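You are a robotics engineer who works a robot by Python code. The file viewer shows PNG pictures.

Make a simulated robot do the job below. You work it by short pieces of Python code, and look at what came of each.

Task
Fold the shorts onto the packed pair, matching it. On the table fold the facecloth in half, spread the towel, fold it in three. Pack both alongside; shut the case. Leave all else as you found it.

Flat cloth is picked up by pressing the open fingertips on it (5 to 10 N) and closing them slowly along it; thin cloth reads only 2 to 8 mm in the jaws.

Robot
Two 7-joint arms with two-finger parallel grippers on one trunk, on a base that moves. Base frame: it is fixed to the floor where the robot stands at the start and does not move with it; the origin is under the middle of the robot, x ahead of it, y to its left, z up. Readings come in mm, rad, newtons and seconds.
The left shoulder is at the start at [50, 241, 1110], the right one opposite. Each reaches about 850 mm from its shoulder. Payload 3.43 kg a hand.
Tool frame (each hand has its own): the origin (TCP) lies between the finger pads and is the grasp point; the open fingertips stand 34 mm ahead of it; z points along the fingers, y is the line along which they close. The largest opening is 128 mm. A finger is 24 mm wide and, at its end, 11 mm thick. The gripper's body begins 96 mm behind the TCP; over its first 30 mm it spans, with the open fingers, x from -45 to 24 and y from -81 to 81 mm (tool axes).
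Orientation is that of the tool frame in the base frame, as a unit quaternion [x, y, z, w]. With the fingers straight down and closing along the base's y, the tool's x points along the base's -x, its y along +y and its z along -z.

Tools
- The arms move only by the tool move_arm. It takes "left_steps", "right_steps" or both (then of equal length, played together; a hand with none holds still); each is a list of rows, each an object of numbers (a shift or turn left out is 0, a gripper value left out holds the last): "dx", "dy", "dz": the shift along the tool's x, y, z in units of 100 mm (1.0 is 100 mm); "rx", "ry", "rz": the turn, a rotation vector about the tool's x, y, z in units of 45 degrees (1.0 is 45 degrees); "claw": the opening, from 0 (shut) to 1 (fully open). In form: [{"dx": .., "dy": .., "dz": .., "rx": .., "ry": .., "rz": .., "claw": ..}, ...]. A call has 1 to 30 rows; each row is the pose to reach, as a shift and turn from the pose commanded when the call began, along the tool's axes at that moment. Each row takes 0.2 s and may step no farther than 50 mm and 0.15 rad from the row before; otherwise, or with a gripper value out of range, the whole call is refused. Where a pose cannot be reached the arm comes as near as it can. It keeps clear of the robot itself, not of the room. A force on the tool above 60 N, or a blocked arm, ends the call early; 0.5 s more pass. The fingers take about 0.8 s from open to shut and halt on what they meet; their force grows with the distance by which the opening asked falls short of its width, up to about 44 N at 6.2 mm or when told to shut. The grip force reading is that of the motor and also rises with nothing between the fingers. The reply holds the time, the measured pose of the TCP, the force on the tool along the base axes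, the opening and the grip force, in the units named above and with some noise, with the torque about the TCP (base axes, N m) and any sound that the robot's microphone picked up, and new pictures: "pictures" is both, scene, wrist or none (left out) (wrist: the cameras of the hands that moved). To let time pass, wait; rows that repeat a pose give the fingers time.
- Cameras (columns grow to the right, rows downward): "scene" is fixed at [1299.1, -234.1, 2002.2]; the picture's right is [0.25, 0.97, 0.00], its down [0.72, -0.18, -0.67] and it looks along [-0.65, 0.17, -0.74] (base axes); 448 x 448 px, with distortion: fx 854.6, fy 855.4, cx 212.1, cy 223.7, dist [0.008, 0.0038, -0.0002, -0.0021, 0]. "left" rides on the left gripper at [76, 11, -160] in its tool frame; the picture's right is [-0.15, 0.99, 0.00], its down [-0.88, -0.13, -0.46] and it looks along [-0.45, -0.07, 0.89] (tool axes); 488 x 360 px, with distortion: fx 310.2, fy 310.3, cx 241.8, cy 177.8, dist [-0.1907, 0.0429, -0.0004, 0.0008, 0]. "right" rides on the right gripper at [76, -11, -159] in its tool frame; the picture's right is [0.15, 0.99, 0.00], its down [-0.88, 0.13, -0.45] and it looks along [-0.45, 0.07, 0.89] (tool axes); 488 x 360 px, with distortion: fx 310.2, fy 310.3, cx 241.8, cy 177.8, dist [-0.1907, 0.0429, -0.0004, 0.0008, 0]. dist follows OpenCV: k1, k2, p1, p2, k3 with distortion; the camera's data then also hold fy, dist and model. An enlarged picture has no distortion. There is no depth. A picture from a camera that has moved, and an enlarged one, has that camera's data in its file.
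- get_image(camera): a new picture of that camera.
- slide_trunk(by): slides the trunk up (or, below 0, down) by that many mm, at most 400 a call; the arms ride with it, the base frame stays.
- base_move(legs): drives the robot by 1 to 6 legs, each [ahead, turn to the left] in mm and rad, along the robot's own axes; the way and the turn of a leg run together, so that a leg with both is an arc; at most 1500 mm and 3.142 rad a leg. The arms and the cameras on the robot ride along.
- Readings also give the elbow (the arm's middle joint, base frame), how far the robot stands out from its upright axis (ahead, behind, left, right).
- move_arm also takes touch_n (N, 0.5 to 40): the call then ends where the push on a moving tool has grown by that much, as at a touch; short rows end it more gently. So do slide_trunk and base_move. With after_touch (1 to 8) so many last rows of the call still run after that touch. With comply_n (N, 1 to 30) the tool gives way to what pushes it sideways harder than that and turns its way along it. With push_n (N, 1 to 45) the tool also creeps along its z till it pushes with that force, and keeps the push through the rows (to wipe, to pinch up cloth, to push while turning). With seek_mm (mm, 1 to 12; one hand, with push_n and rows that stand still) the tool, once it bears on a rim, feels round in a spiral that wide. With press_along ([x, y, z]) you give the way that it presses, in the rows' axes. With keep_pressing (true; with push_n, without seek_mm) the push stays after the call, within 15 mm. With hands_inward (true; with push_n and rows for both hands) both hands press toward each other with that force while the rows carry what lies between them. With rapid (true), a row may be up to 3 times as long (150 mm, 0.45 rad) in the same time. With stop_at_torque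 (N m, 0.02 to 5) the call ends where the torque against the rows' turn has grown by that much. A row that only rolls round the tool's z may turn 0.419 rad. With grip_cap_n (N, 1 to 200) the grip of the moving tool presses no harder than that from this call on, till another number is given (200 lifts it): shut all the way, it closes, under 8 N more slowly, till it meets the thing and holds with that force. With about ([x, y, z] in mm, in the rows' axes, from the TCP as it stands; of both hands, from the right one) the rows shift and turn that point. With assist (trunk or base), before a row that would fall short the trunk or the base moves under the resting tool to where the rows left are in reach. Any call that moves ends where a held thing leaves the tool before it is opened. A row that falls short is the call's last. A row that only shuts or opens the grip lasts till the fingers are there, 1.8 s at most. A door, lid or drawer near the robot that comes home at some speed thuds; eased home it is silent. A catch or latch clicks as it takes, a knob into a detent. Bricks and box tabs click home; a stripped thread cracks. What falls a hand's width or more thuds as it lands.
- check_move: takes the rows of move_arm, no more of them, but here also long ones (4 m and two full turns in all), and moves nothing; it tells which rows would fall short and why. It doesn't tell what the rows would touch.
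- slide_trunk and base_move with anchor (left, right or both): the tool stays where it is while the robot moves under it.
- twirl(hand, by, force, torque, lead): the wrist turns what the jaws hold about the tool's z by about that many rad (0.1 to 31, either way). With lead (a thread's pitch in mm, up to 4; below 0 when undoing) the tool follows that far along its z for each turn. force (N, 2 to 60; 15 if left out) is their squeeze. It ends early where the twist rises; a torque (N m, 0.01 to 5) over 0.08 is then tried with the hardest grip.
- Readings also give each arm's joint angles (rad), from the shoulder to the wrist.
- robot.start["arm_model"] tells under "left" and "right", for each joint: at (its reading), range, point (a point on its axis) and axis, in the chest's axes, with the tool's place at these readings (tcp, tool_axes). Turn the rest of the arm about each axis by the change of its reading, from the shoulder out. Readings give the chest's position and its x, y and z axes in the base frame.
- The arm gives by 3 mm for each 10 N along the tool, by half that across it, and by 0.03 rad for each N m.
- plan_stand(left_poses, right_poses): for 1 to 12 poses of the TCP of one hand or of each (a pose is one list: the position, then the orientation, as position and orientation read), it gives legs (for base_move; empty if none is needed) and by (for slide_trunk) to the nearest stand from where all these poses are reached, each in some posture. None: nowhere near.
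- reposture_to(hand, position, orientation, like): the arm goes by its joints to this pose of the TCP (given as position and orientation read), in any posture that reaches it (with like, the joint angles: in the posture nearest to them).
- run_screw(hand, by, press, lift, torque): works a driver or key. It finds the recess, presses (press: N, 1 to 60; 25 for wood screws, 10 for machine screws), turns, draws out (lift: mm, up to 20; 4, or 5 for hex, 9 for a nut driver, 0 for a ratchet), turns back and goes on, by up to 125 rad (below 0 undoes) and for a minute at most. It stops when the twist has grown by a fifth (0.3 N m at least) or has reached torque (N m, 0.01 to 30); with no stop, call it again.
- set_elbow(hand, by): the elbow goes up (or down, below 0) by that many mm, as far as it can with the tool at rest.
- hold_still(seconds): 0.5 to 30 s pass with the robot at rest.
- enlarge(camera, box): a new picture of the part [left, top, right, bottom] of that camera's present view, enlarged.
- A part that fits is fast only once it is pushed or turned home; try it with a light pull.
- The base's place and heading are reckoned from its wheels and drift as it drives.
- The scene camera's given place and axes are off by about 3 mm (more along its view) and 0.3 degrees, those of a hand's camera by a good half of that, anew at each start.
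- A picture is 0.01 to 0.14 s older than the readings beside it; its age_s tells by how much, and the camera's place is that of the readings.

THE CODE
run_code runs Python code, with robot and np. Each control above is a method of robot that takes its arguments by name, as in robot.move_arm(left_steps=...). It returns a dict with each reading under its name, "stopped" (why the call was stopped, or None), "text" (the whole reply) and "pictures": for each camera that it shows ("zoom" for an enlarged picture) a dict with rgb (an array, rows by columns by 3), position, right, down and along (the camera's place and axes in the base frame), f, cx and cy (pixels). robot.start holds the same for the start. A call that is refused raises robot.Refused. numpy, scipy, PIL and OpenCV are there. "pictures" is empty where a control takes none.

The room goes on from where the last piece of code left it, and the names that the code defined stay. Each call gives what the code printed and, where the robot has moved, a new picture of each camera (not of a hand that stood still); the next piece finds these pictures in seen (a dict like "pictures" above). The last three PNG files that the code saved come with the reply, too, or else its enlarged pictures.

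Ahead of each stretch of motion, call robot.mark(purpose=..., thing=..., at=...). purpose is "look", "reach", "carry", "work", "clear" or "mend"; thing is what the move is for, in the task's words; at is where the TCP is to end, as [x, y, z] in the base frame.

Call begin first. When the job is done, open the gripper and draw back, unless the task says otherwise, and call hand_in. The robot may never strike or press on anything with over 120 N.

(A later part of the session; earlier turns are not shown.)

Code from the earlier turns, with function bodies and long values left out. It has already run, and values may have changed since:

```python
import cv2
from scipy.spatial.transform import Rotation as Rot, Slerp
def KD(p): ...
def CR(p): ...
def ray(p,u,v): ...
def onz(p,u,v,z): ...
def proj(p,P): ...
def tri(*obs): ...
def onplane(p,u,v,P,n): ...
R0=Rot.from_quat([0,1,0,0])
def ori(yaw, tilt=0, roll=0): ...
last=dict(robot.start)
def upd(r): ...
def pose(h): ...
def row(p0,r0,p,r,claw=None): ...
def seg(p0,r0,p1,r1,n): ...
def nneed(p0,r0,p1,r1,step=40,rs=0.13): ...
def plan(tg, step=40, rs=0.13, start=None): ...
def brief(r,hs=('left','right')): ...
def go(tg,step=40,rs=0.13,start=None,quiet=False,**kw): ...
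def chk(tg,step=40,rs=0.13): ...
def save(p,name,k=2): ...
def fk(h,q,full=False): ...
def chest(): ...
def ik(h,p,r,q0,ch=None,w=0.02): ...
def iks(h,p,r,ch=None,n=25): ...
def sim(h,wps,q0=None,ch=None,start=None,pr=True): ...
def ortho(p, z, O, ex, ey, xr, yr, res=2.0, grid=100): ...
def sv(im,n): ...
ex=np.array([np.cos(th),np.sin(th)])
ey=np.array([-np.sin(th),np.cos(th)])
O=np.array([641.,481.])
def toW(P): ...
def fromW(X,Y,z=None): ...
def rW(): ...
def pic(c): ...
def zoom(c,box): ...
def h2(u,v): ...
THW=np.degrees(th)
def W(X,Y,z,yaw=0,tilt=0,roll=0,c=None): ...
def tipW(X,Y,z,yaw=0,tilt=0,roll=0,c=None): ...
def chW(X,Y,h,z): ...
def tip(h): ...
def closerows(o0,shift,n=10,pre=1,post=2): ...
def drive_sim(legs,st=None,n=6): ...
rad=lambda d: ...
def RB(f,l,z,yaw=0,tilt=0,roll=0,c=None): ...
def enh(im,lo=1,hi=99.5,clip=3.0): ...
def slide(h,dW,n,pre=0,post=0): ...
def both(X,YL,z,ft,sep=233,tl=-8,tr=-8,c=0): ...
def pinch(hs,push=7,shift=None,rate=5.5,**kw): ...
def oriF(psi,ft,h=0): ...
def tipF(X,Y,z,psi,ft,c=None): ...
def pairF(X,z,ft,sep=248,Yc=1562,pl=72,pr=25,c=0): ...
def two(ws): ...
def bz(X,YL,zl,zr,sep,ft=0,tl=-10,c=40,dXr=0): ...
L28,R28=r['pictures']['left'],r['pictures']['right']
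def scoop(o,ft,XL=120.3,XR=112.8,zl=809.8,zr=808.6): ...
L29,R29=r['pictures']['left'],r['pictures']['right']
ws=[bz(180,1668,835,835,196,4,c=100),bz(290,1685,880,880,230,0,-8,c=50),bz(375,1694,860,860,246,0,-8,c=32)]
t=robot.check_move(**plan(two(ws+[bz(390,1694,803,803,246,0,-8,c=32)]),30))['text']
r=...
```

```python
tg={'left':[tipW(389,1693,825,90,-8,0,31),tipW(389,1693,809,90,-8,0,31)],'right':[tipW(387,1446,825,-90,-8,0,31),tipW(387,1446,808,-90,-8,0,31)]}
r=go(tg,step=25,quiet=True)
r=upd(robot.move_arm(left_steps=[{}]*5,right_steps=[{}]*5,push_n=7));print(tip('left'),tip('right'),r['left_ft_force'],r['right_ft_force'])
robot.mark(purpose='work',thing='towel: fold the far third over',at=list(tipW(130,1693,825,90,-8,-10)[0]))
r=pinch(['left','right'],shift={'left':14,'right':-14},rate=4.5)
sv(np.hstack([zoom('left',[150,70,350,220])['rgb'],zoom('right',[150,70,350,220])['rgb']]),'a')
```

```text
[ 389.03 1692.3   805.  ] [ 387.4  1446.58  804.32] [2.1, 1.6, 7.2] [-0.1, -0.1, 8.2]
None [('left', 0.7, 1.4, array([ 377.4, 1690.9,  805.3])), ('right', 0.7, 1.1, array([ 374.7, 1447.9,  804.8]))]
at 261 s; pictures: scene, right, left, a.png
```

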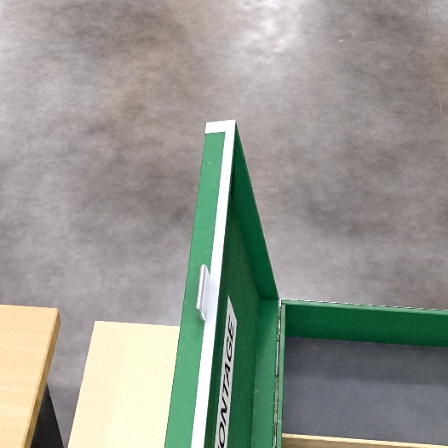

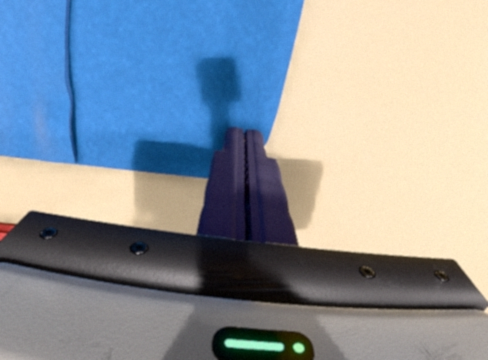

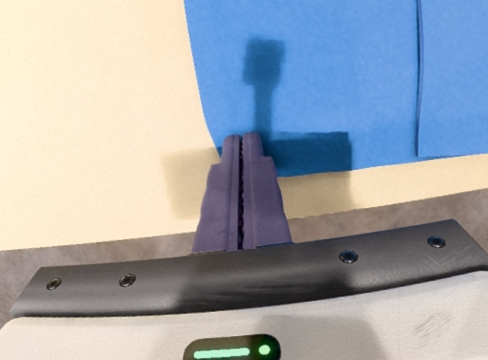

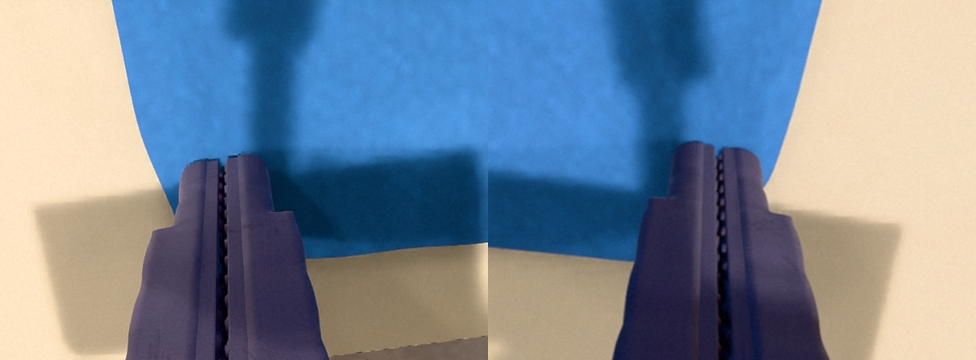

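```python
robot.mark(purpose='mend',thing='towel: pinch the far corners again',at=list(tipW(381,1693,805,90,-8)[0]))
tg={'left':[tipW(378,1692,822,90,-8,0,0),tipW(380,1693,826,90,-8,0,42)],'right':[tipW(376,1447,822,-90,-8,0,0),tipW(378,1446,826,-90,-8,0,42)]}
r=go(tg,step=25,quiet=True,pictures='wrist');print(tip('left'),tip('right'),r['left_opening'])
L30,R30=pic('left'),pic('right')
sv(np.hstack([enh(ortho(L30,804,O,ex,ey,(200,460),(1560,1780),.4,20)),enh(ortho(R30,804,O,ex,ey,(200,460),(1370,1590),.4,20))]),'c')
```

```text
[ 377.72 1693.47  821.12] [ 376.36 1445.57  821.75] 42.2
at 262 s; pictures: scene, right, left, c.png
```

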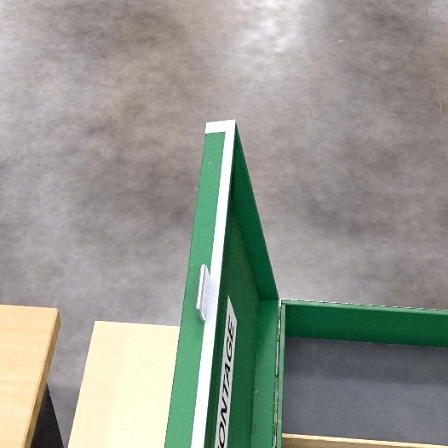

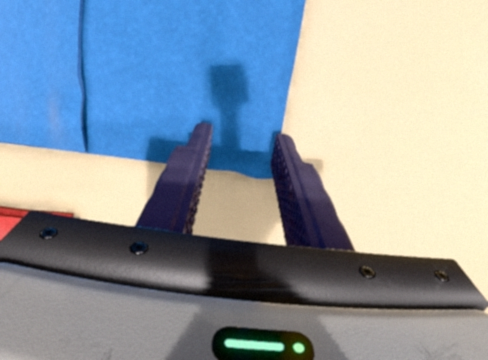

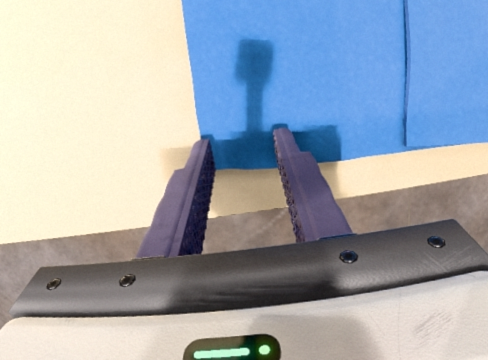

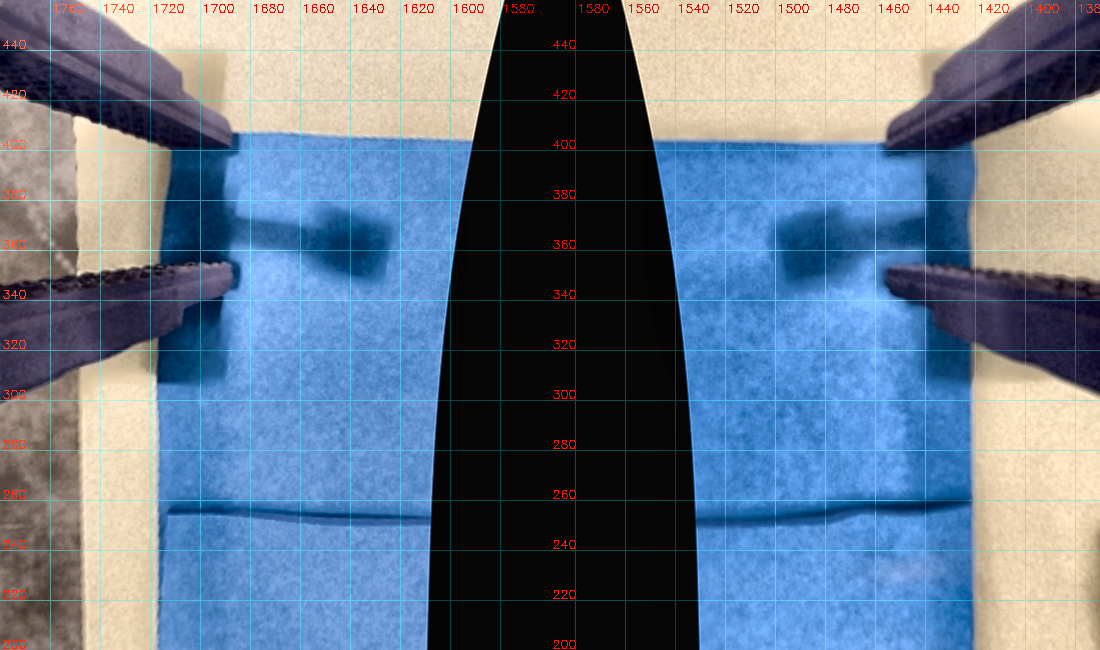

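```python
tg={'left':[tipW(381,1691,809,90,-8,0,42)],'right':[tipW(378,1446,808,-90,-8,0,42)]}
r=go(tg,step=25,quiet=True)
r=upd(robot.move_arm(left_steps=[{}]*5,right_steps=[{}]*5,push_n=7));print(tip('left'),tip('right'),r['left_ft_force'],r['right_ft_force'])
robot.mark(purpose='work',thing='towel: fold the far third over',at=list(tipW(150,1693,825,90,-8,-10)[0]))
r=pinch(['left','right'])
sv(np.hstack([zoom('left',[150,70,350,220])['rgb'],zoom('right',[150,70,350,220])['rgb']]),'a')
```

```text
[ 380.86 1690.77  805.11] [ 378.46 1446.02  804.5 ] [0.8, 0.3, 6.6] [0.6, 0.3, 7.5]
None [('left', 4.6, 28.9, array([ 380.8, 1689.6,  805.2])), ('right', 4.2, 44.0, array([ 377.7, 1447.5,  804.4]))]
at 268 s; pictures: scene, right, left, a.png
```

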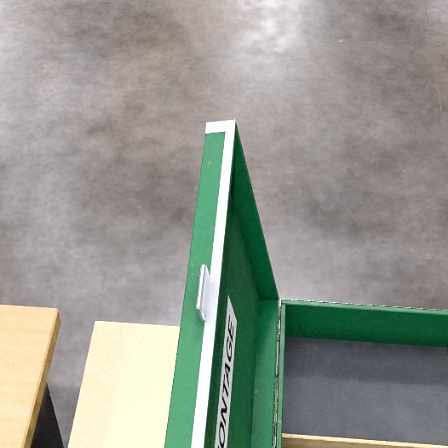

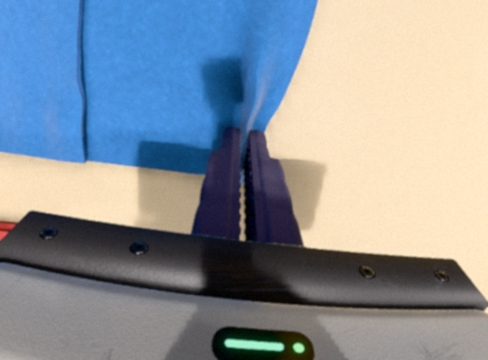

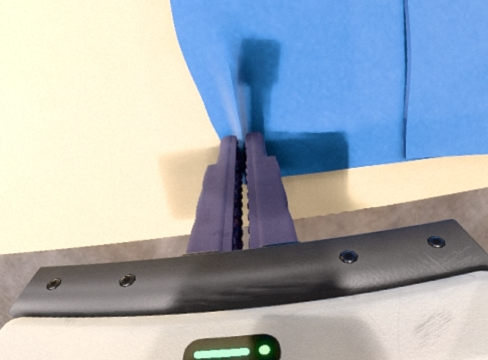

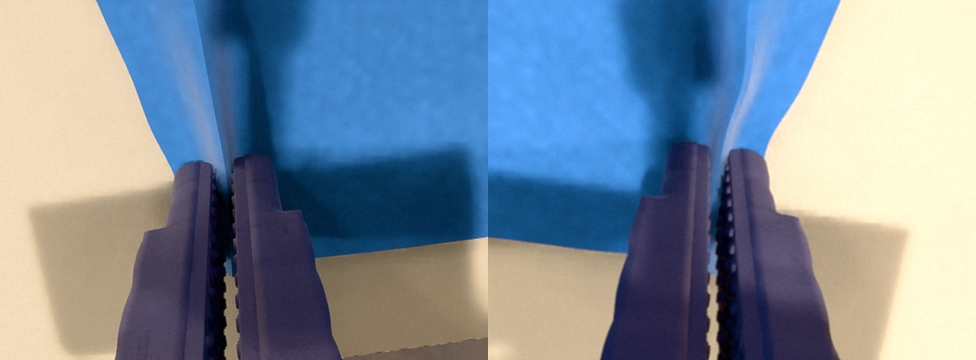

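```python
Lq,Rq=pic('left'),pic('right')
print('inner edge',toW(onz(Lq,407,158,808)).round(),toW(onz(Rq,85,160,808)).round())
ws=[both(366,1690,845,0,242),both(330,1691,885,4,242),both(270,1692,905,8,242),both(215,1692,888,8,242),both(178,1692,855,5,242),both(162,1692,826,2,242)]
r=go(two(ws),step=18,pictures='wrist');print(tip('left'),tip('right'))
L31,R31=r['pictures']['left'],r['pictures']['right']
sv(np.hstack([enh(ortho(L31,812,O,ex,ey,(50,330),(1560,1780),.4,20)),enh(ortho(R31,812,O,ex,ey,(50,330),(1370,1590),.4,20))]),'c')
```

```text
inner edge [ 268. 1712.  808.] [ 271. 1426.  808.]
t 272.9 stopped: None
  left [2199.7, -207.2, 855.7] F [0.0, -1.0, 1.8] open 4.6 grip 27.9 q [1.443, 0.787, -1.878, 2.033, -1.833, 1.115, -0.272] elb [2518.0, -205.0, 1186.0]
  right [1960.8, -128.3, 855.1] F [0.6, -1.1, 0.0] open 4.1 grip 44.0 q [1.358, 0.677, -1.775, 2.0, -1.88, 1.196, -0.197] elb [1689.0, 49.0, 1163.0]
  left joints allow a turn about the tool's z of [2.793, -3.316]
  right joints allow a turn about the tool's z of [3.316, -2.793]
  trunk travel left (down, up) [-392.0, 9.0]
  robot x, y, heading [2182.6, 202.0, -1.886]
  stands out [440.0, 280.0, 510.0, 480.0]
  chest position [2180.9, 200.3, 1221.1]
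[ 162.14 1691.48  822.05] [ 162.78 1449.32  821.44]
at 273 s; pictures: scene, right, left, c.png
```

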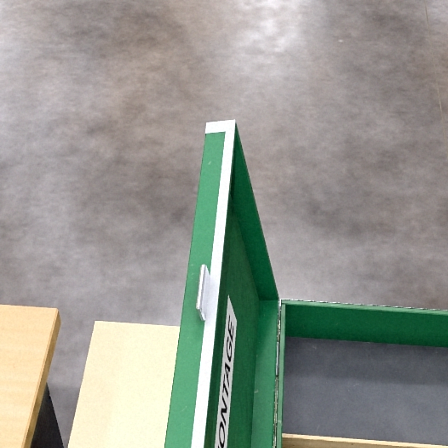

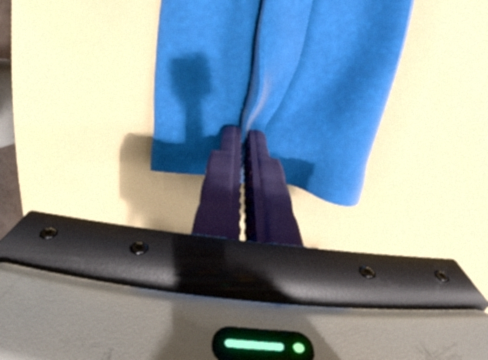

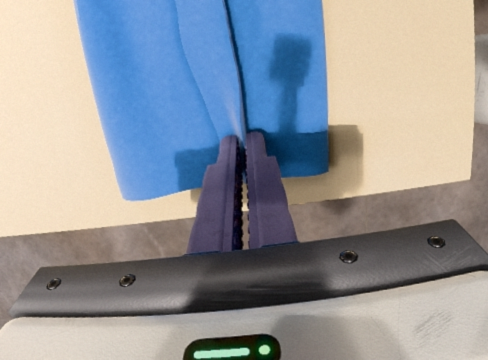

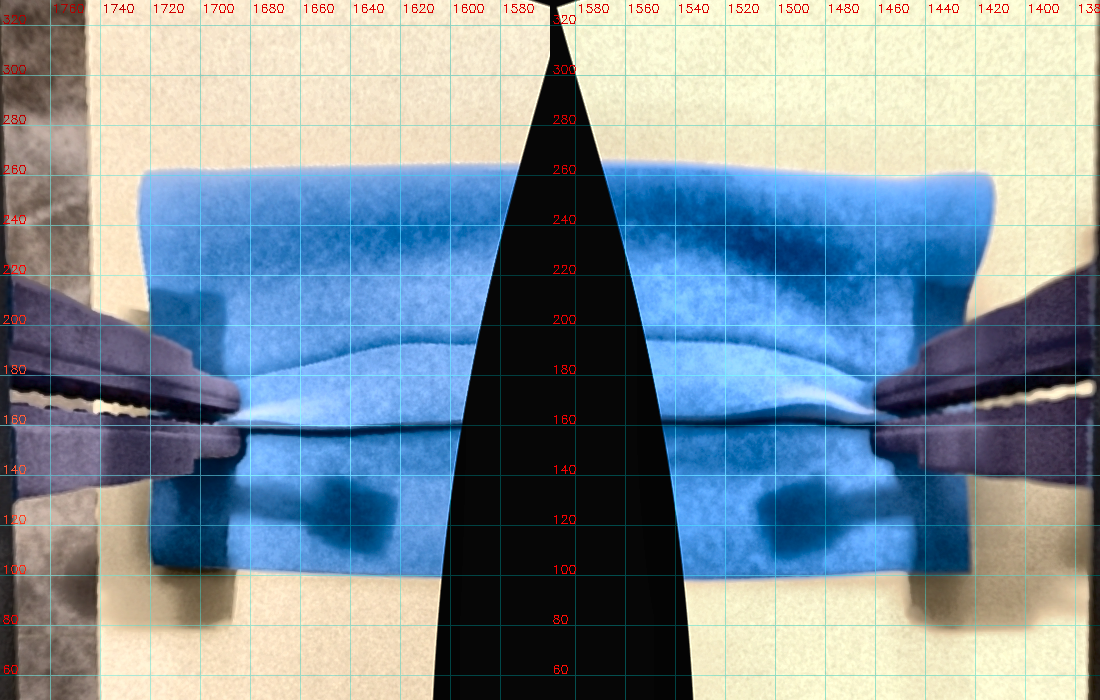

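```python
robot.mark(purpose='clear',thing='towel',at=list(both(110,1692,880,0,242)[0][0]))
def rel(far,o,z): return both(far-o/2,1692,z,0,242,c=o)
ws=[rel(164,4,825),rel(164,16,825),rel(162,26,825),rel(156,32,825),rel(148,36,825),rel(140,38,825),rel(132,40,825),rel(124,40,825.5),rel(116,40,828),rel(112,40,845),rel(125,40,880)]
ws[0]=both(162,1692,825,1,242,c=0)
r=go(two(ws),step=20,pictures='wrist');print(tip('left'),tip('right'))
L32,R32=r['pictures']['left'],r['pictures']['right']
sv(np.hstack([enh(ortho(L32,812,O,ex,ey,(30,330),(1560,1780),.4,20)),enh(ortho(R32,812,O,ex,ey,(30,330),(1370,1590),.4,20))]),'c')
```

```text
t 275.9 stopped: None
  left [2218.1, -154.7, 913.9] F [-0.2, 0.8, -0.5] open 40.1 grip 0.1 q [1.546, 0.873, -1.829, 2.276, -1.744, 1.236, -0.155] elb [2541.0, -196.0, 1211.0]
  right [1979.6, -75.0, 913.5] F [1.1, -1.2, -0.8] open 40.1 grip 0.2 q [1.45, 0.728, -1.723, 2.238, -1.78, 1.311, -0.033] elb [1678.0, 58.0, 1189.0]
  left joints allow a turn about the tool's z of [2.793, -3.142]
  right joints allow a turn about the tool's z of [3.142, -2.967]
  trunk travel left (down, up) [-392.0, 9.0]
  robot x, y, heading [2182.6, 202.0, -1.886]
  stands out [390.0, 280.0, 530.0, 500.0]
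  chest position [2180.8, 200.1, 1221.4]
[ 105.32 1692.45  880.22] [ 105.02 1450.2   879.8 ]
at 276 s; pictures: scene, right, left, c.png
```

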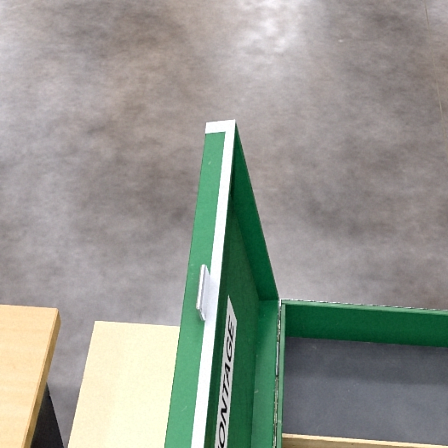

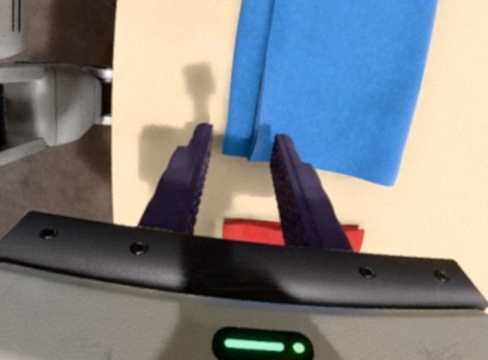

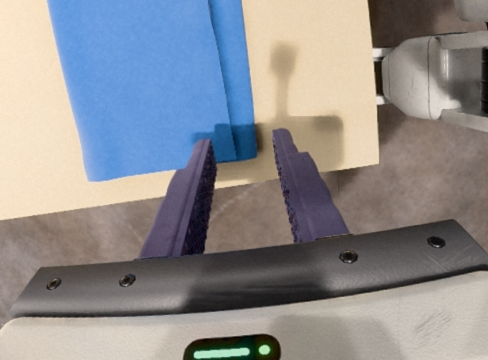

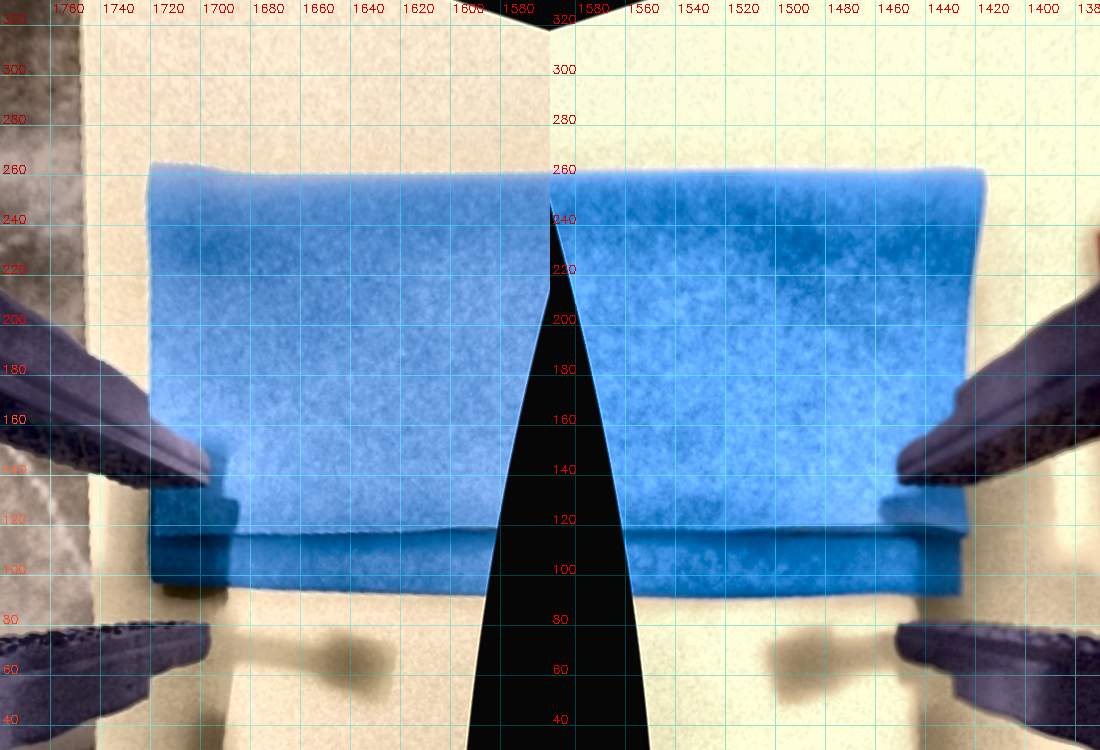

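```python
def lay2(Y,z,lean,Xl=348,sep=250,tl=-2,tr=-6,c=0):
    # fold line along X; left hand far, right hand near; lean>0: fingers point to -Y
    def o(psi,t): return Rot.from_euler('z',THW-90,degrees=True)*Rot.from_euler('y',-lean,degrees=True)*Rot.from_euler('z',psi,degrees=True)*Rot.from_euler('y',-t,degrees=True)*R0
    a,b=o(90,tl),o(-90,tr)
    return (fromW(Xl,Y,z)-a.apply([0,0,34]),a,c),(fromW(Xl-sep,Y,z)-b.apply([0,0,34]),b,c)
def as_if(w,stand):
    X,Y,h=stand;X0,Y0,h0=rW();Rz=Rot.from_euler('z',h0-h,degrees=True)
    return (Rz.apply(w[0]-fromW(X,Y,0))+fromW(X0,Y0,0),Rz*w[1],w[2])
path=[lay2(95,1040,15),lay2(75,925,16),lay2(130,880,10),lay2(170,830,4),lay2(170,960,4)]
for st in[(-255,340,-38),(-255,380,-38),(-250,330,-30),(-265,380,-48)]:
    ws=[both(200,1690,1040,0,250)]+[(as_if(a,st),as_if(b,st)) for a,b in path]
    print(st,robot.check_move(**plan(two(ws),60,.2))['text'][:260])
    for i,h in enumerate(['left','right']):
        q=np.array(last[h+'_joint angles'])
        for w in ws[1:]:
            q,e,a=ik(h,w[i][0],w[i][1],q)
            if w in (ws[2],ws[4]) if False else False: pass
            print('   ',h,q,round(e,1)) if (w is ws[2] or w is ws[4]) else None
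```

```text
(-255, 340, -38) every row is in reach
    left [ 1.5   0.49 -1.56  1.05 -1.48  1.27 -1.95] 0.0
    left [ 1.39  0.59 -1.67  1.13 -1.56  1.27 -1.94] 0.0
    right [ 1.64  0.07 -1.76  1.68 -1.77  1.55  0.95] 0.0
    right [ 1.42 -0.04 -1.81  1.59 -1.86  1.34  1.03] 0.0
(-255, 380, -38) every row is in reach
    left [ 1.5   0.33 -1.55  0.83 -1.48  1.28 -2.01] 0.0
    left [ 1.39  0.44 -1.66  0.95 -1.55  1.29 -1.97] 0.0
    right [ 1.63  0.17 -1.75  1.69 -1.8   1.53  0.86] 0.0
    right [ 1.41  0.06 -1.79  1.61 -1.87  1.34  0.95] 0.0
(-250, 330, -30) every row is in reach
    left [ 1.49  0.26 -1.54  0.85 -1.48  1.29 -2.05] 0.0
    left [ 1.39  0.37 -1.66  0.95 -1.56  1.3  -2.03] 0.0
    right [ 1.66  0.22 -1.78  1.84 -1.76  1.56  1.09] 0.0
    right [ 1.44  0.09 -1.83  1.73 -1.88  1.35  1.18] 0.0
(-265, 380, -48) every row is in reach
    left [ 1.5   0.67 -1.58  1.1  -1.48  1.25 -1.9 ] 0.0
    left [ 1.4   0.76 -1.68  1.18 -1.55  1.25 -1.89] 0.0
    right [ 1.61 -0.08 -1.74  1.45 -1.79  1.51  0.7 ] 0.0
    right [ 1.39 -0.17 -1.79  1.38 -1.84  1.33  0.77] 0.0
at 276 s; pictures: scene
```

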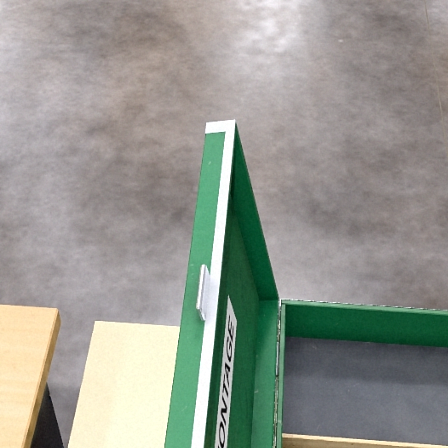

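```python
robot.mark(purpose='reach',thing='towel, folded in three',at=list(both(140,1694,812,4,248)[0][0]))
ws=[both(139,1694,845,4,248,c=56),both(140,1694,818,4,248,c=56)]
r=go(two(ws),step=25,quiet=True)
r=upd(robot.move_arm(left_steps=[{}]*6,right_steps=[{}]*6,push_n=8));print(tip('left'),tip('right'),r['left_ft_force'],r['right_ft_force'])
sv(np.hstack([pic('left')['rgb'],pic('right')['rgb']]),'b')
r=pinch(['left','right'],push=8)
sv(np.hstack([pic('left')['rgb'],pic('right')['rgb']]),'a')
```

```text
[ 140.46 1692.37  809.69] [ 140.15 1447.68  809.21] [3.2, -0.6, 6.9] [0.9, -0.4, 7.7]
None [('left', 8.0, 29.6, array([ 142.7, 1691.1,  809.6])), ('right', 9.9, 43.1, array([ 141.4, 1449.1,  809.6]))]
at 283 s; pictures: scene, right, left, b.png, a.png
```

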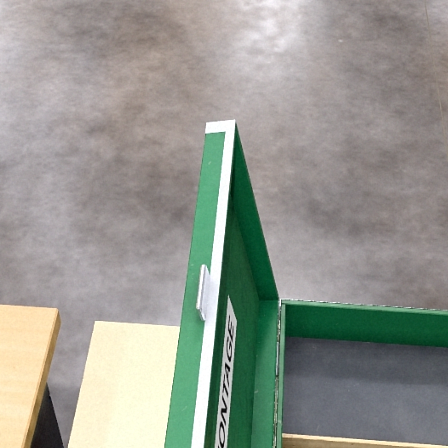

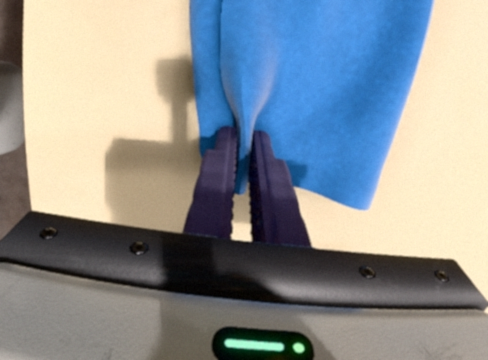

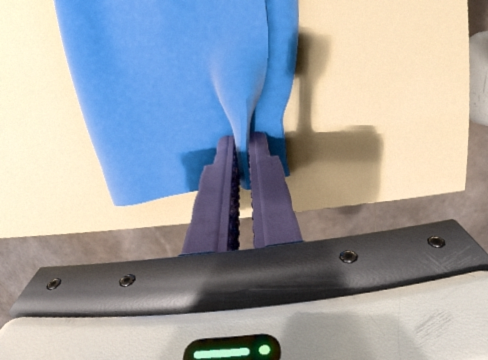

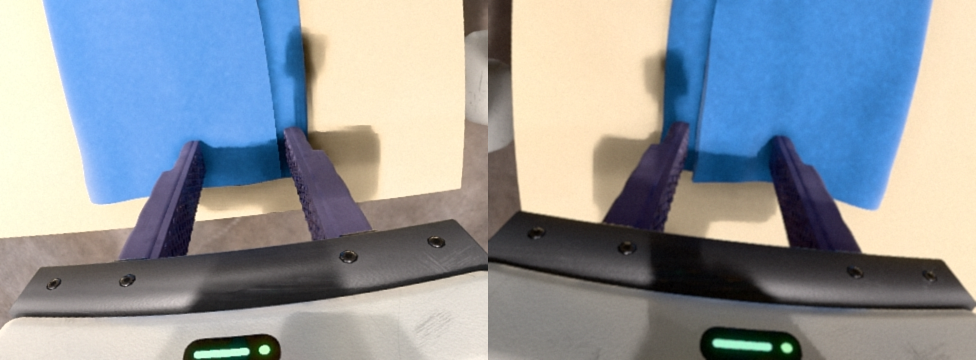

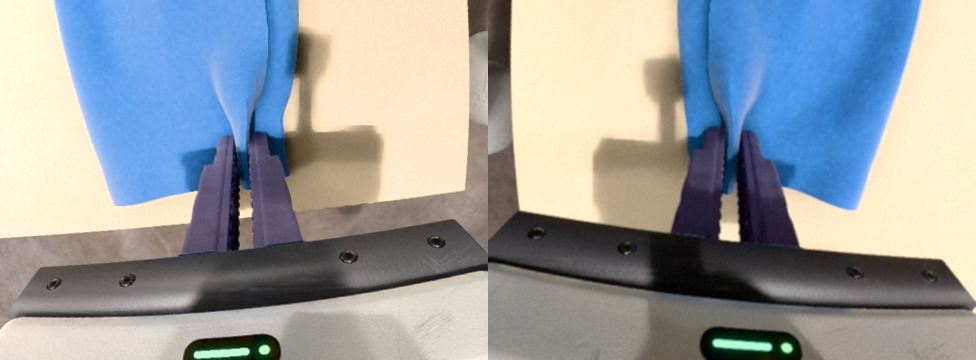

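```python
robot.mark(purpose='carry',thing='towel into the empty compartment',at=list(lay2(170,825,4)[0][0]))
ws=[both(150,1691,850,6,242),both(190,1680,960,6,242),both(200,1672,1060,4,242)]
r=go(two(ws),step=22,pictures='wrist');print(tip('left'),tip('right'))
save(r['pictures']['left'],'a');save(r['pictures']['right'],'b')
```

```text
t 286.5 stopped: None
  left [2171.0, -237.3, 1088.6] F [0.1, -0.4, -1.1] open 7.7 grip 28.3 q [1.864, 0.733, -1.588, 1.943, -1.312, 1.506, -0.356] elb [2504.0, -205.0, 1291.0]
  right [1931.8, -156.4, 1089.5] F [0.9, -0.4, -2.3] open 9.7 grip 41.3 q [1.756, 0.724, -1.454, 1.957, -1.375, 1.588, -0.316] elb [1680.0, 59.0, 1268.0]
  left joints allow a turn about the tool's z of [2.618, -3.84]
  right joints allow a turn about the tool's z of [3.316, -2.618]
  trunk travel left (down, up) [-392.0, 9.0]
  robot x, y, heading [2182.6, 202.0, -1.886]
  stands out [480.0, 280.0, 490.0, 490.0]
  chest position [2180.8, 200.1, 1220.8]
[ 200.76 1673.84 1054.99] [ 199.78 1430.59 1055.9 ]
at 287 s; pictures: scene, right, left, a.png, b.png
```

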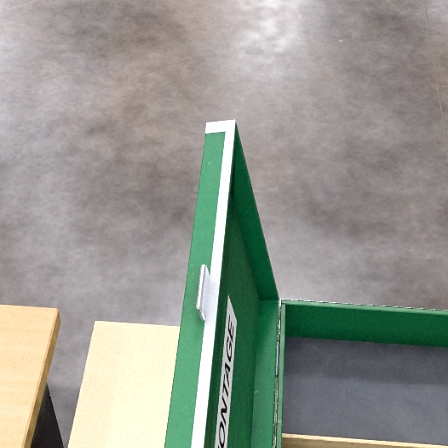

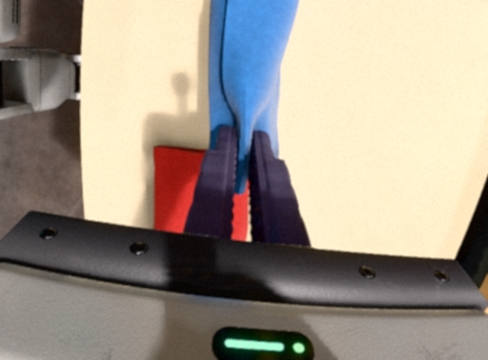

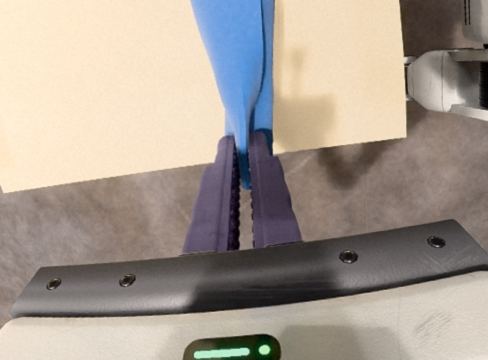

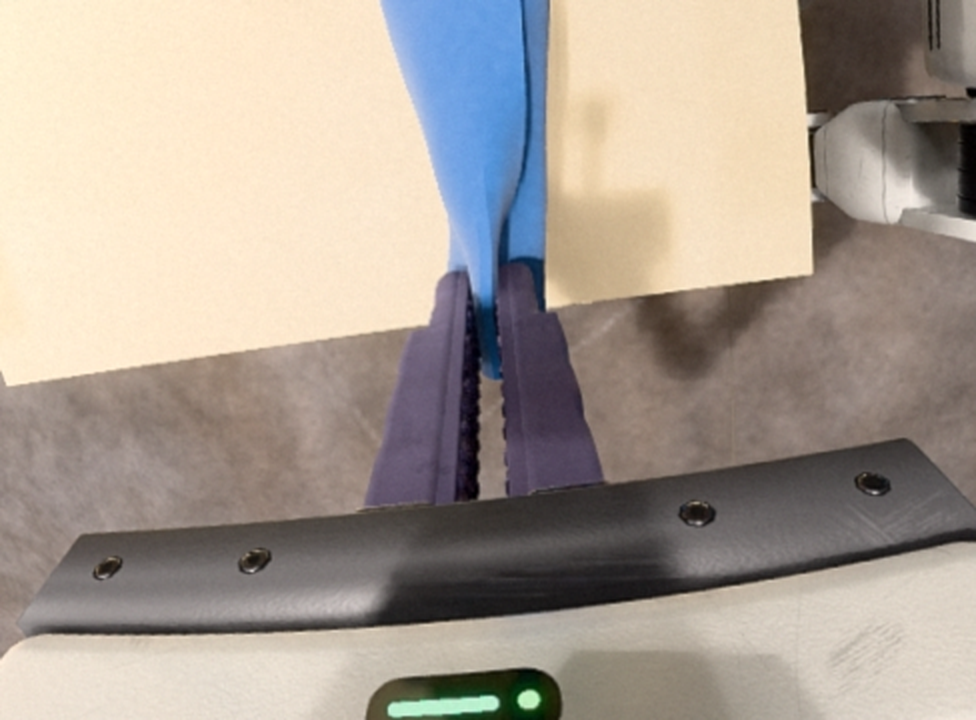

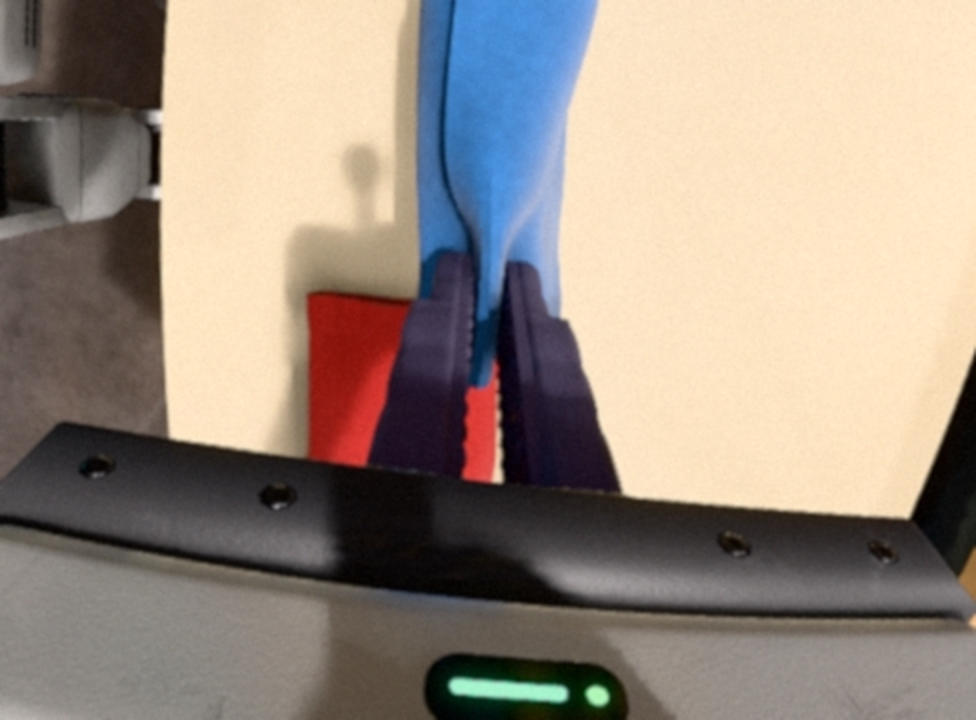

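```python
legs=[[-150,rad(-30)],[0,rad(-60.3)],[1005,0],[250,rad(50)]];print(drive_sim(legs)[-1])
r=upd(robot.base_move(legs=legs));brief(r);print(rW(),tip('left'),tip('right'))
L33,R33=pic('left'),pic('right')
sv(np.hstack([ortho(p,900,O,ex,ey,(-100,500),(-150,450),1.2,50) for p in(L33,R33)]),'a')
```

```text
(np.float64(-262.09604428867164), np.float64(363.818049110631), np.float64(-39.959840161673235))
t 299.5 stopped: None
  left [765.1, 335.4, 1088.4] F [0.3, -0.3, -0.9] open 7.5 grip 27.0 q [1.859, 0.731, -1.587, 1.937, -1.311, 1.508, -0.358] elb [1036.0, 140.0, 1290.0]
  right [639.2, 553.4, 1089.4] F [1.1, -1.1, -1.3] open 8.7 grip 37.0 q [1.754, 0.721, -1.452, 1.95, -1.372, 1.592, -0.321] elb [591.0, 881.0, 1268.0]
  trunk travel left (down, up) [-392.0, 9.0]
  robot x, y, heading [1064.4, 658.5, -2.611]
  stands out [480.0, 280.0, 490.0, 490.0]
  chest position [1061.5, 657.5, 1220.8]
[-302.07  345.73  -41.2 ] [  97.31  158.87 1054.79] [ -63.45  -22.59 1055.78]
at 300 s; pictures: scene, right, left, a.png
```

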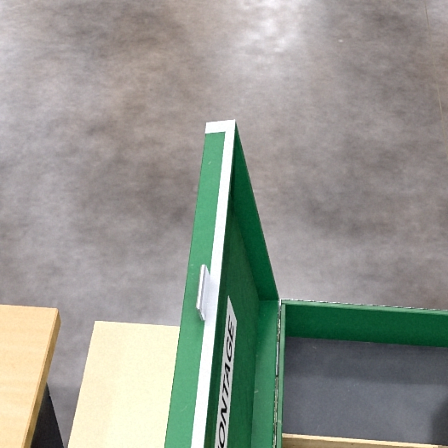

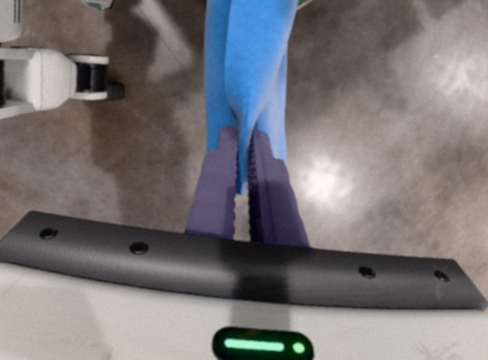

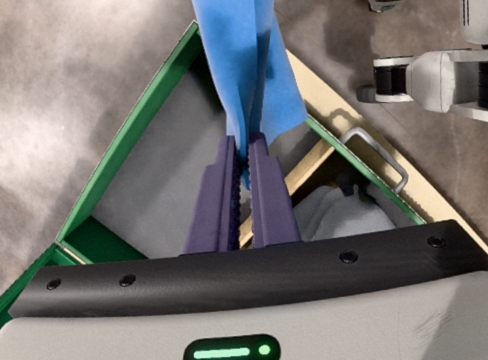

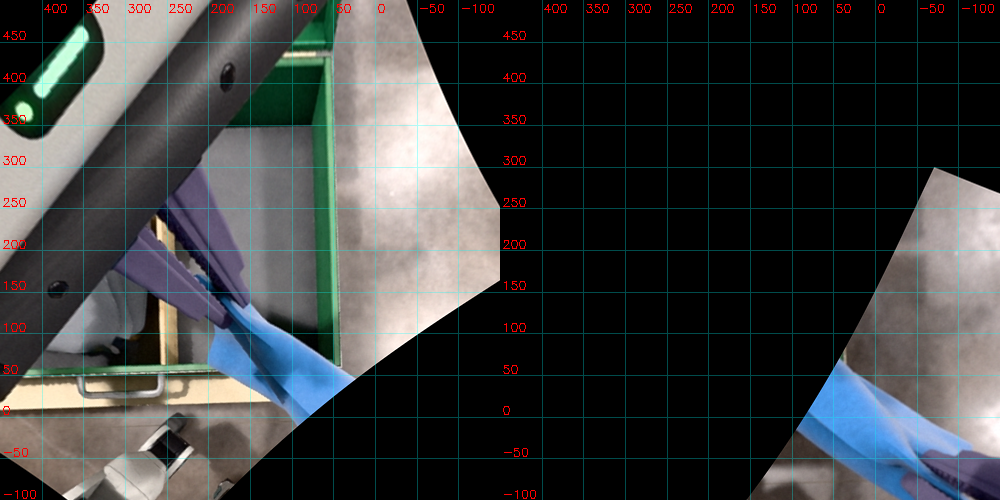

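```python
Z=zoom('left',[30,0,440,280]);save(Z,'a',2)
sv(ortho(L33,900,O,ex,ey,(0,500),(0,420),.5,20),'b')
```

```text
at 301 s; pictures: a.png, b.png
```

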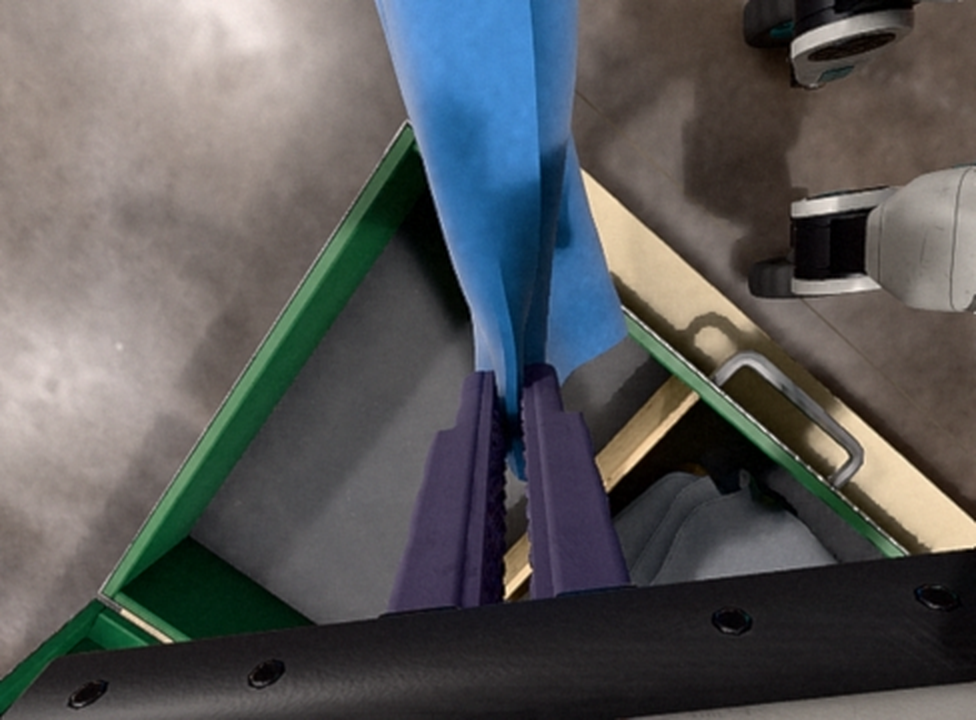

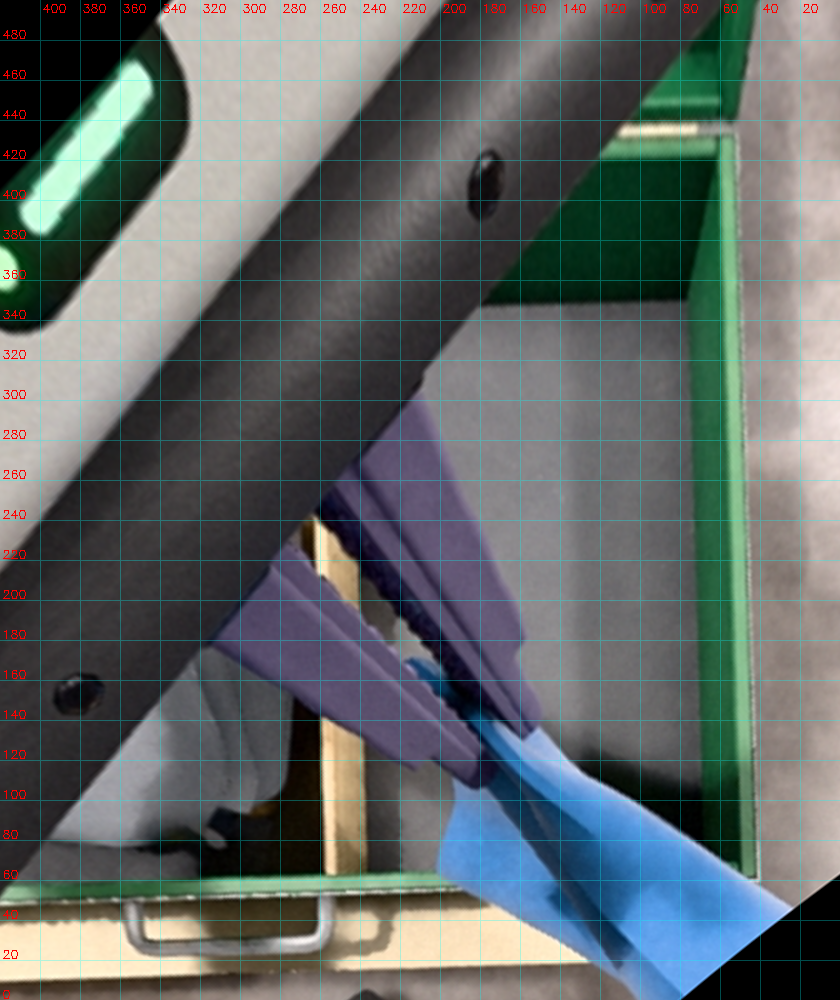

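```python
r=upd(robot.hold_still(seconds=1.0));print(r['left_opening'],r['left_grip_force'],r['right_opening'],r['right_grip_force'])
Za=zoom('left',[150,0,370,200]);Zb=zoom('right',[140,0,360,200])
sv(cv2.resize(enh(Za['rgb'],clip=2),None,fx=2,fy=2,interpolation=cv2.INTER_CUBIC),'a');sv(cv2.resize(enh(Zb['rgb'],clip=2),None,fx=2,fy=2,interpolation=cv2.INTER_CUBIC),'b')
for zz in(1000,950,900,850): print(zz,toW(onz(L33,306,122,zz)).round())
```

```text
7.5 27.0 8.7 36.6
1000 [  59.  190. 1000.]
950 [ 61. 201. 950.]
900 [ 63. 211. 900.]
850 [ 65. 221. 850.]
at 302 s; pictures: scene, a.png, b.png
```

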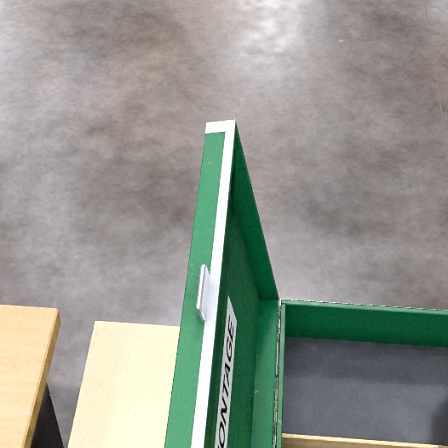

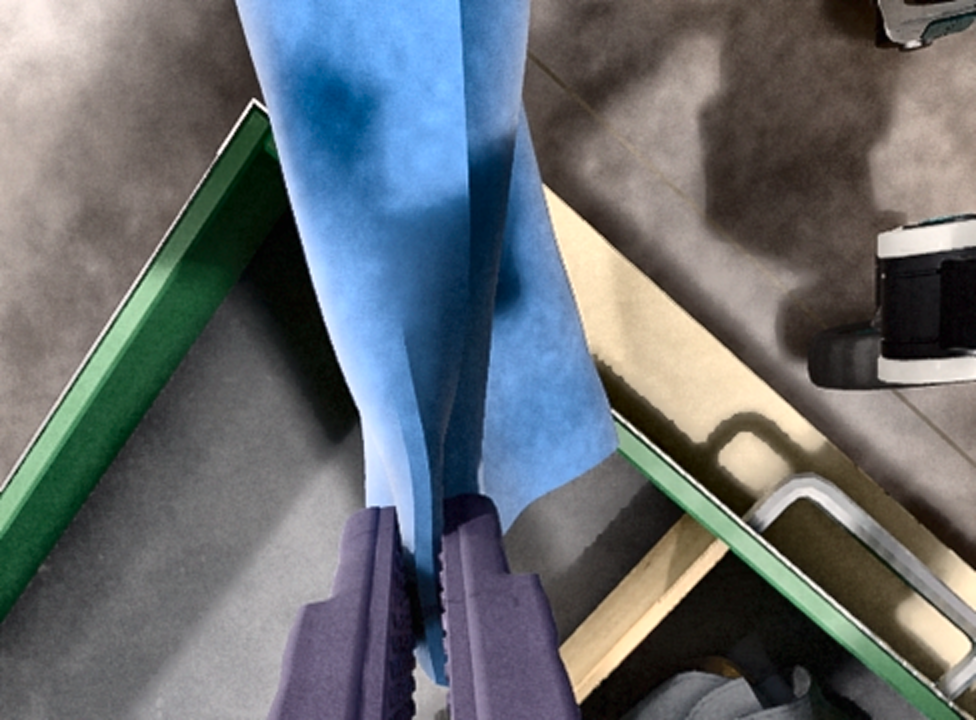

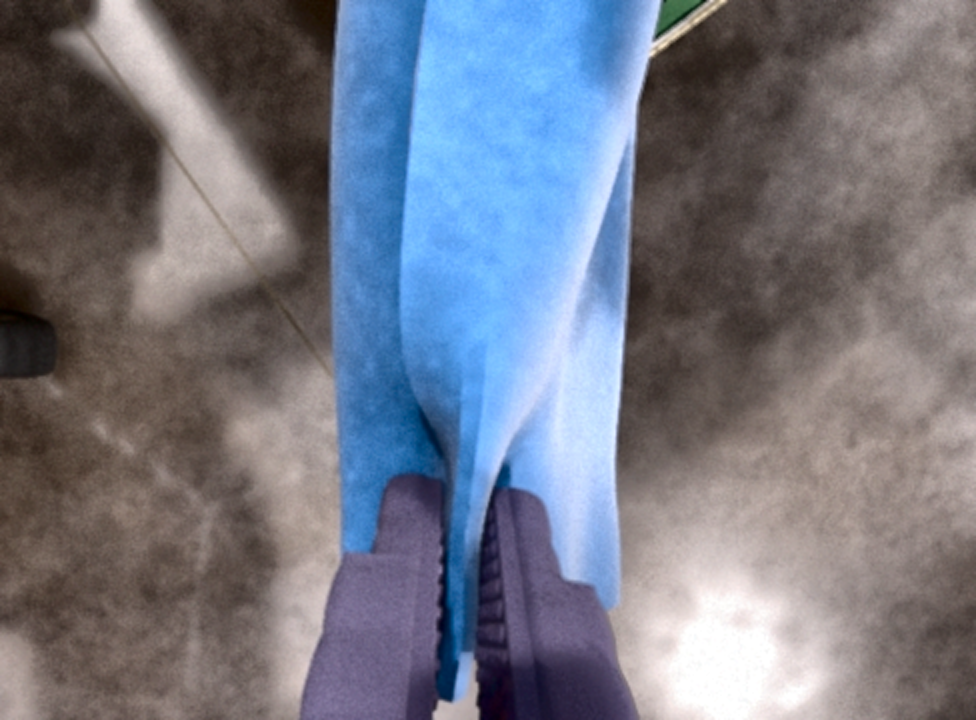

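```python
tg={h:[(pose(h)[0]+[0,0,70],pose(h)[1],0)] for h in('left','right')}
r=go(tg,step=20,pictures='wrist')
Za=zoom('left',[150,0,370,200]);Zb=zoom('right',[140,0,360,200])
sv(np.hstack([enh(Za['rgb'],clip=2),enh(Zb['rgb'],clip=2)]),'a')
```

```text
t 304.0 stopped: None
  left [765.0, 335.2, 1158.1] F [-0.2, -0.4, -0.5] open 7.5 grip 26.5 q [1.96, 0.693, -1.497, 1.836, -1.19, 1.644, -0.377] elb [1033.0, 149.0, 1318.0]
  right [639.7, 553.6, 1159.2] F [0.8, -1.2, -1.8] open 8.7 grip 37.1 q [1.864, 0.679, -1.368, 1.85, -1.25, 1.721, -0.333] elb [596.0, 871.0, 1298.0]
  left joints allow a turn about the tool's z of [2.618, -3.84]
  right joints allow a turn about the tool's z of [3.491, -2.618]
  trunk travel left (down, up) [-392.0, 9.0]
  robot x, y, heading [1064.1, 658.4, -2.611]
  stands out [480.0, 280.0, 480.0, 480.0]
  chest position [1061.0, 657.1, 1220.8]
at 304 s; pictures: scene, right, left, a.png
```

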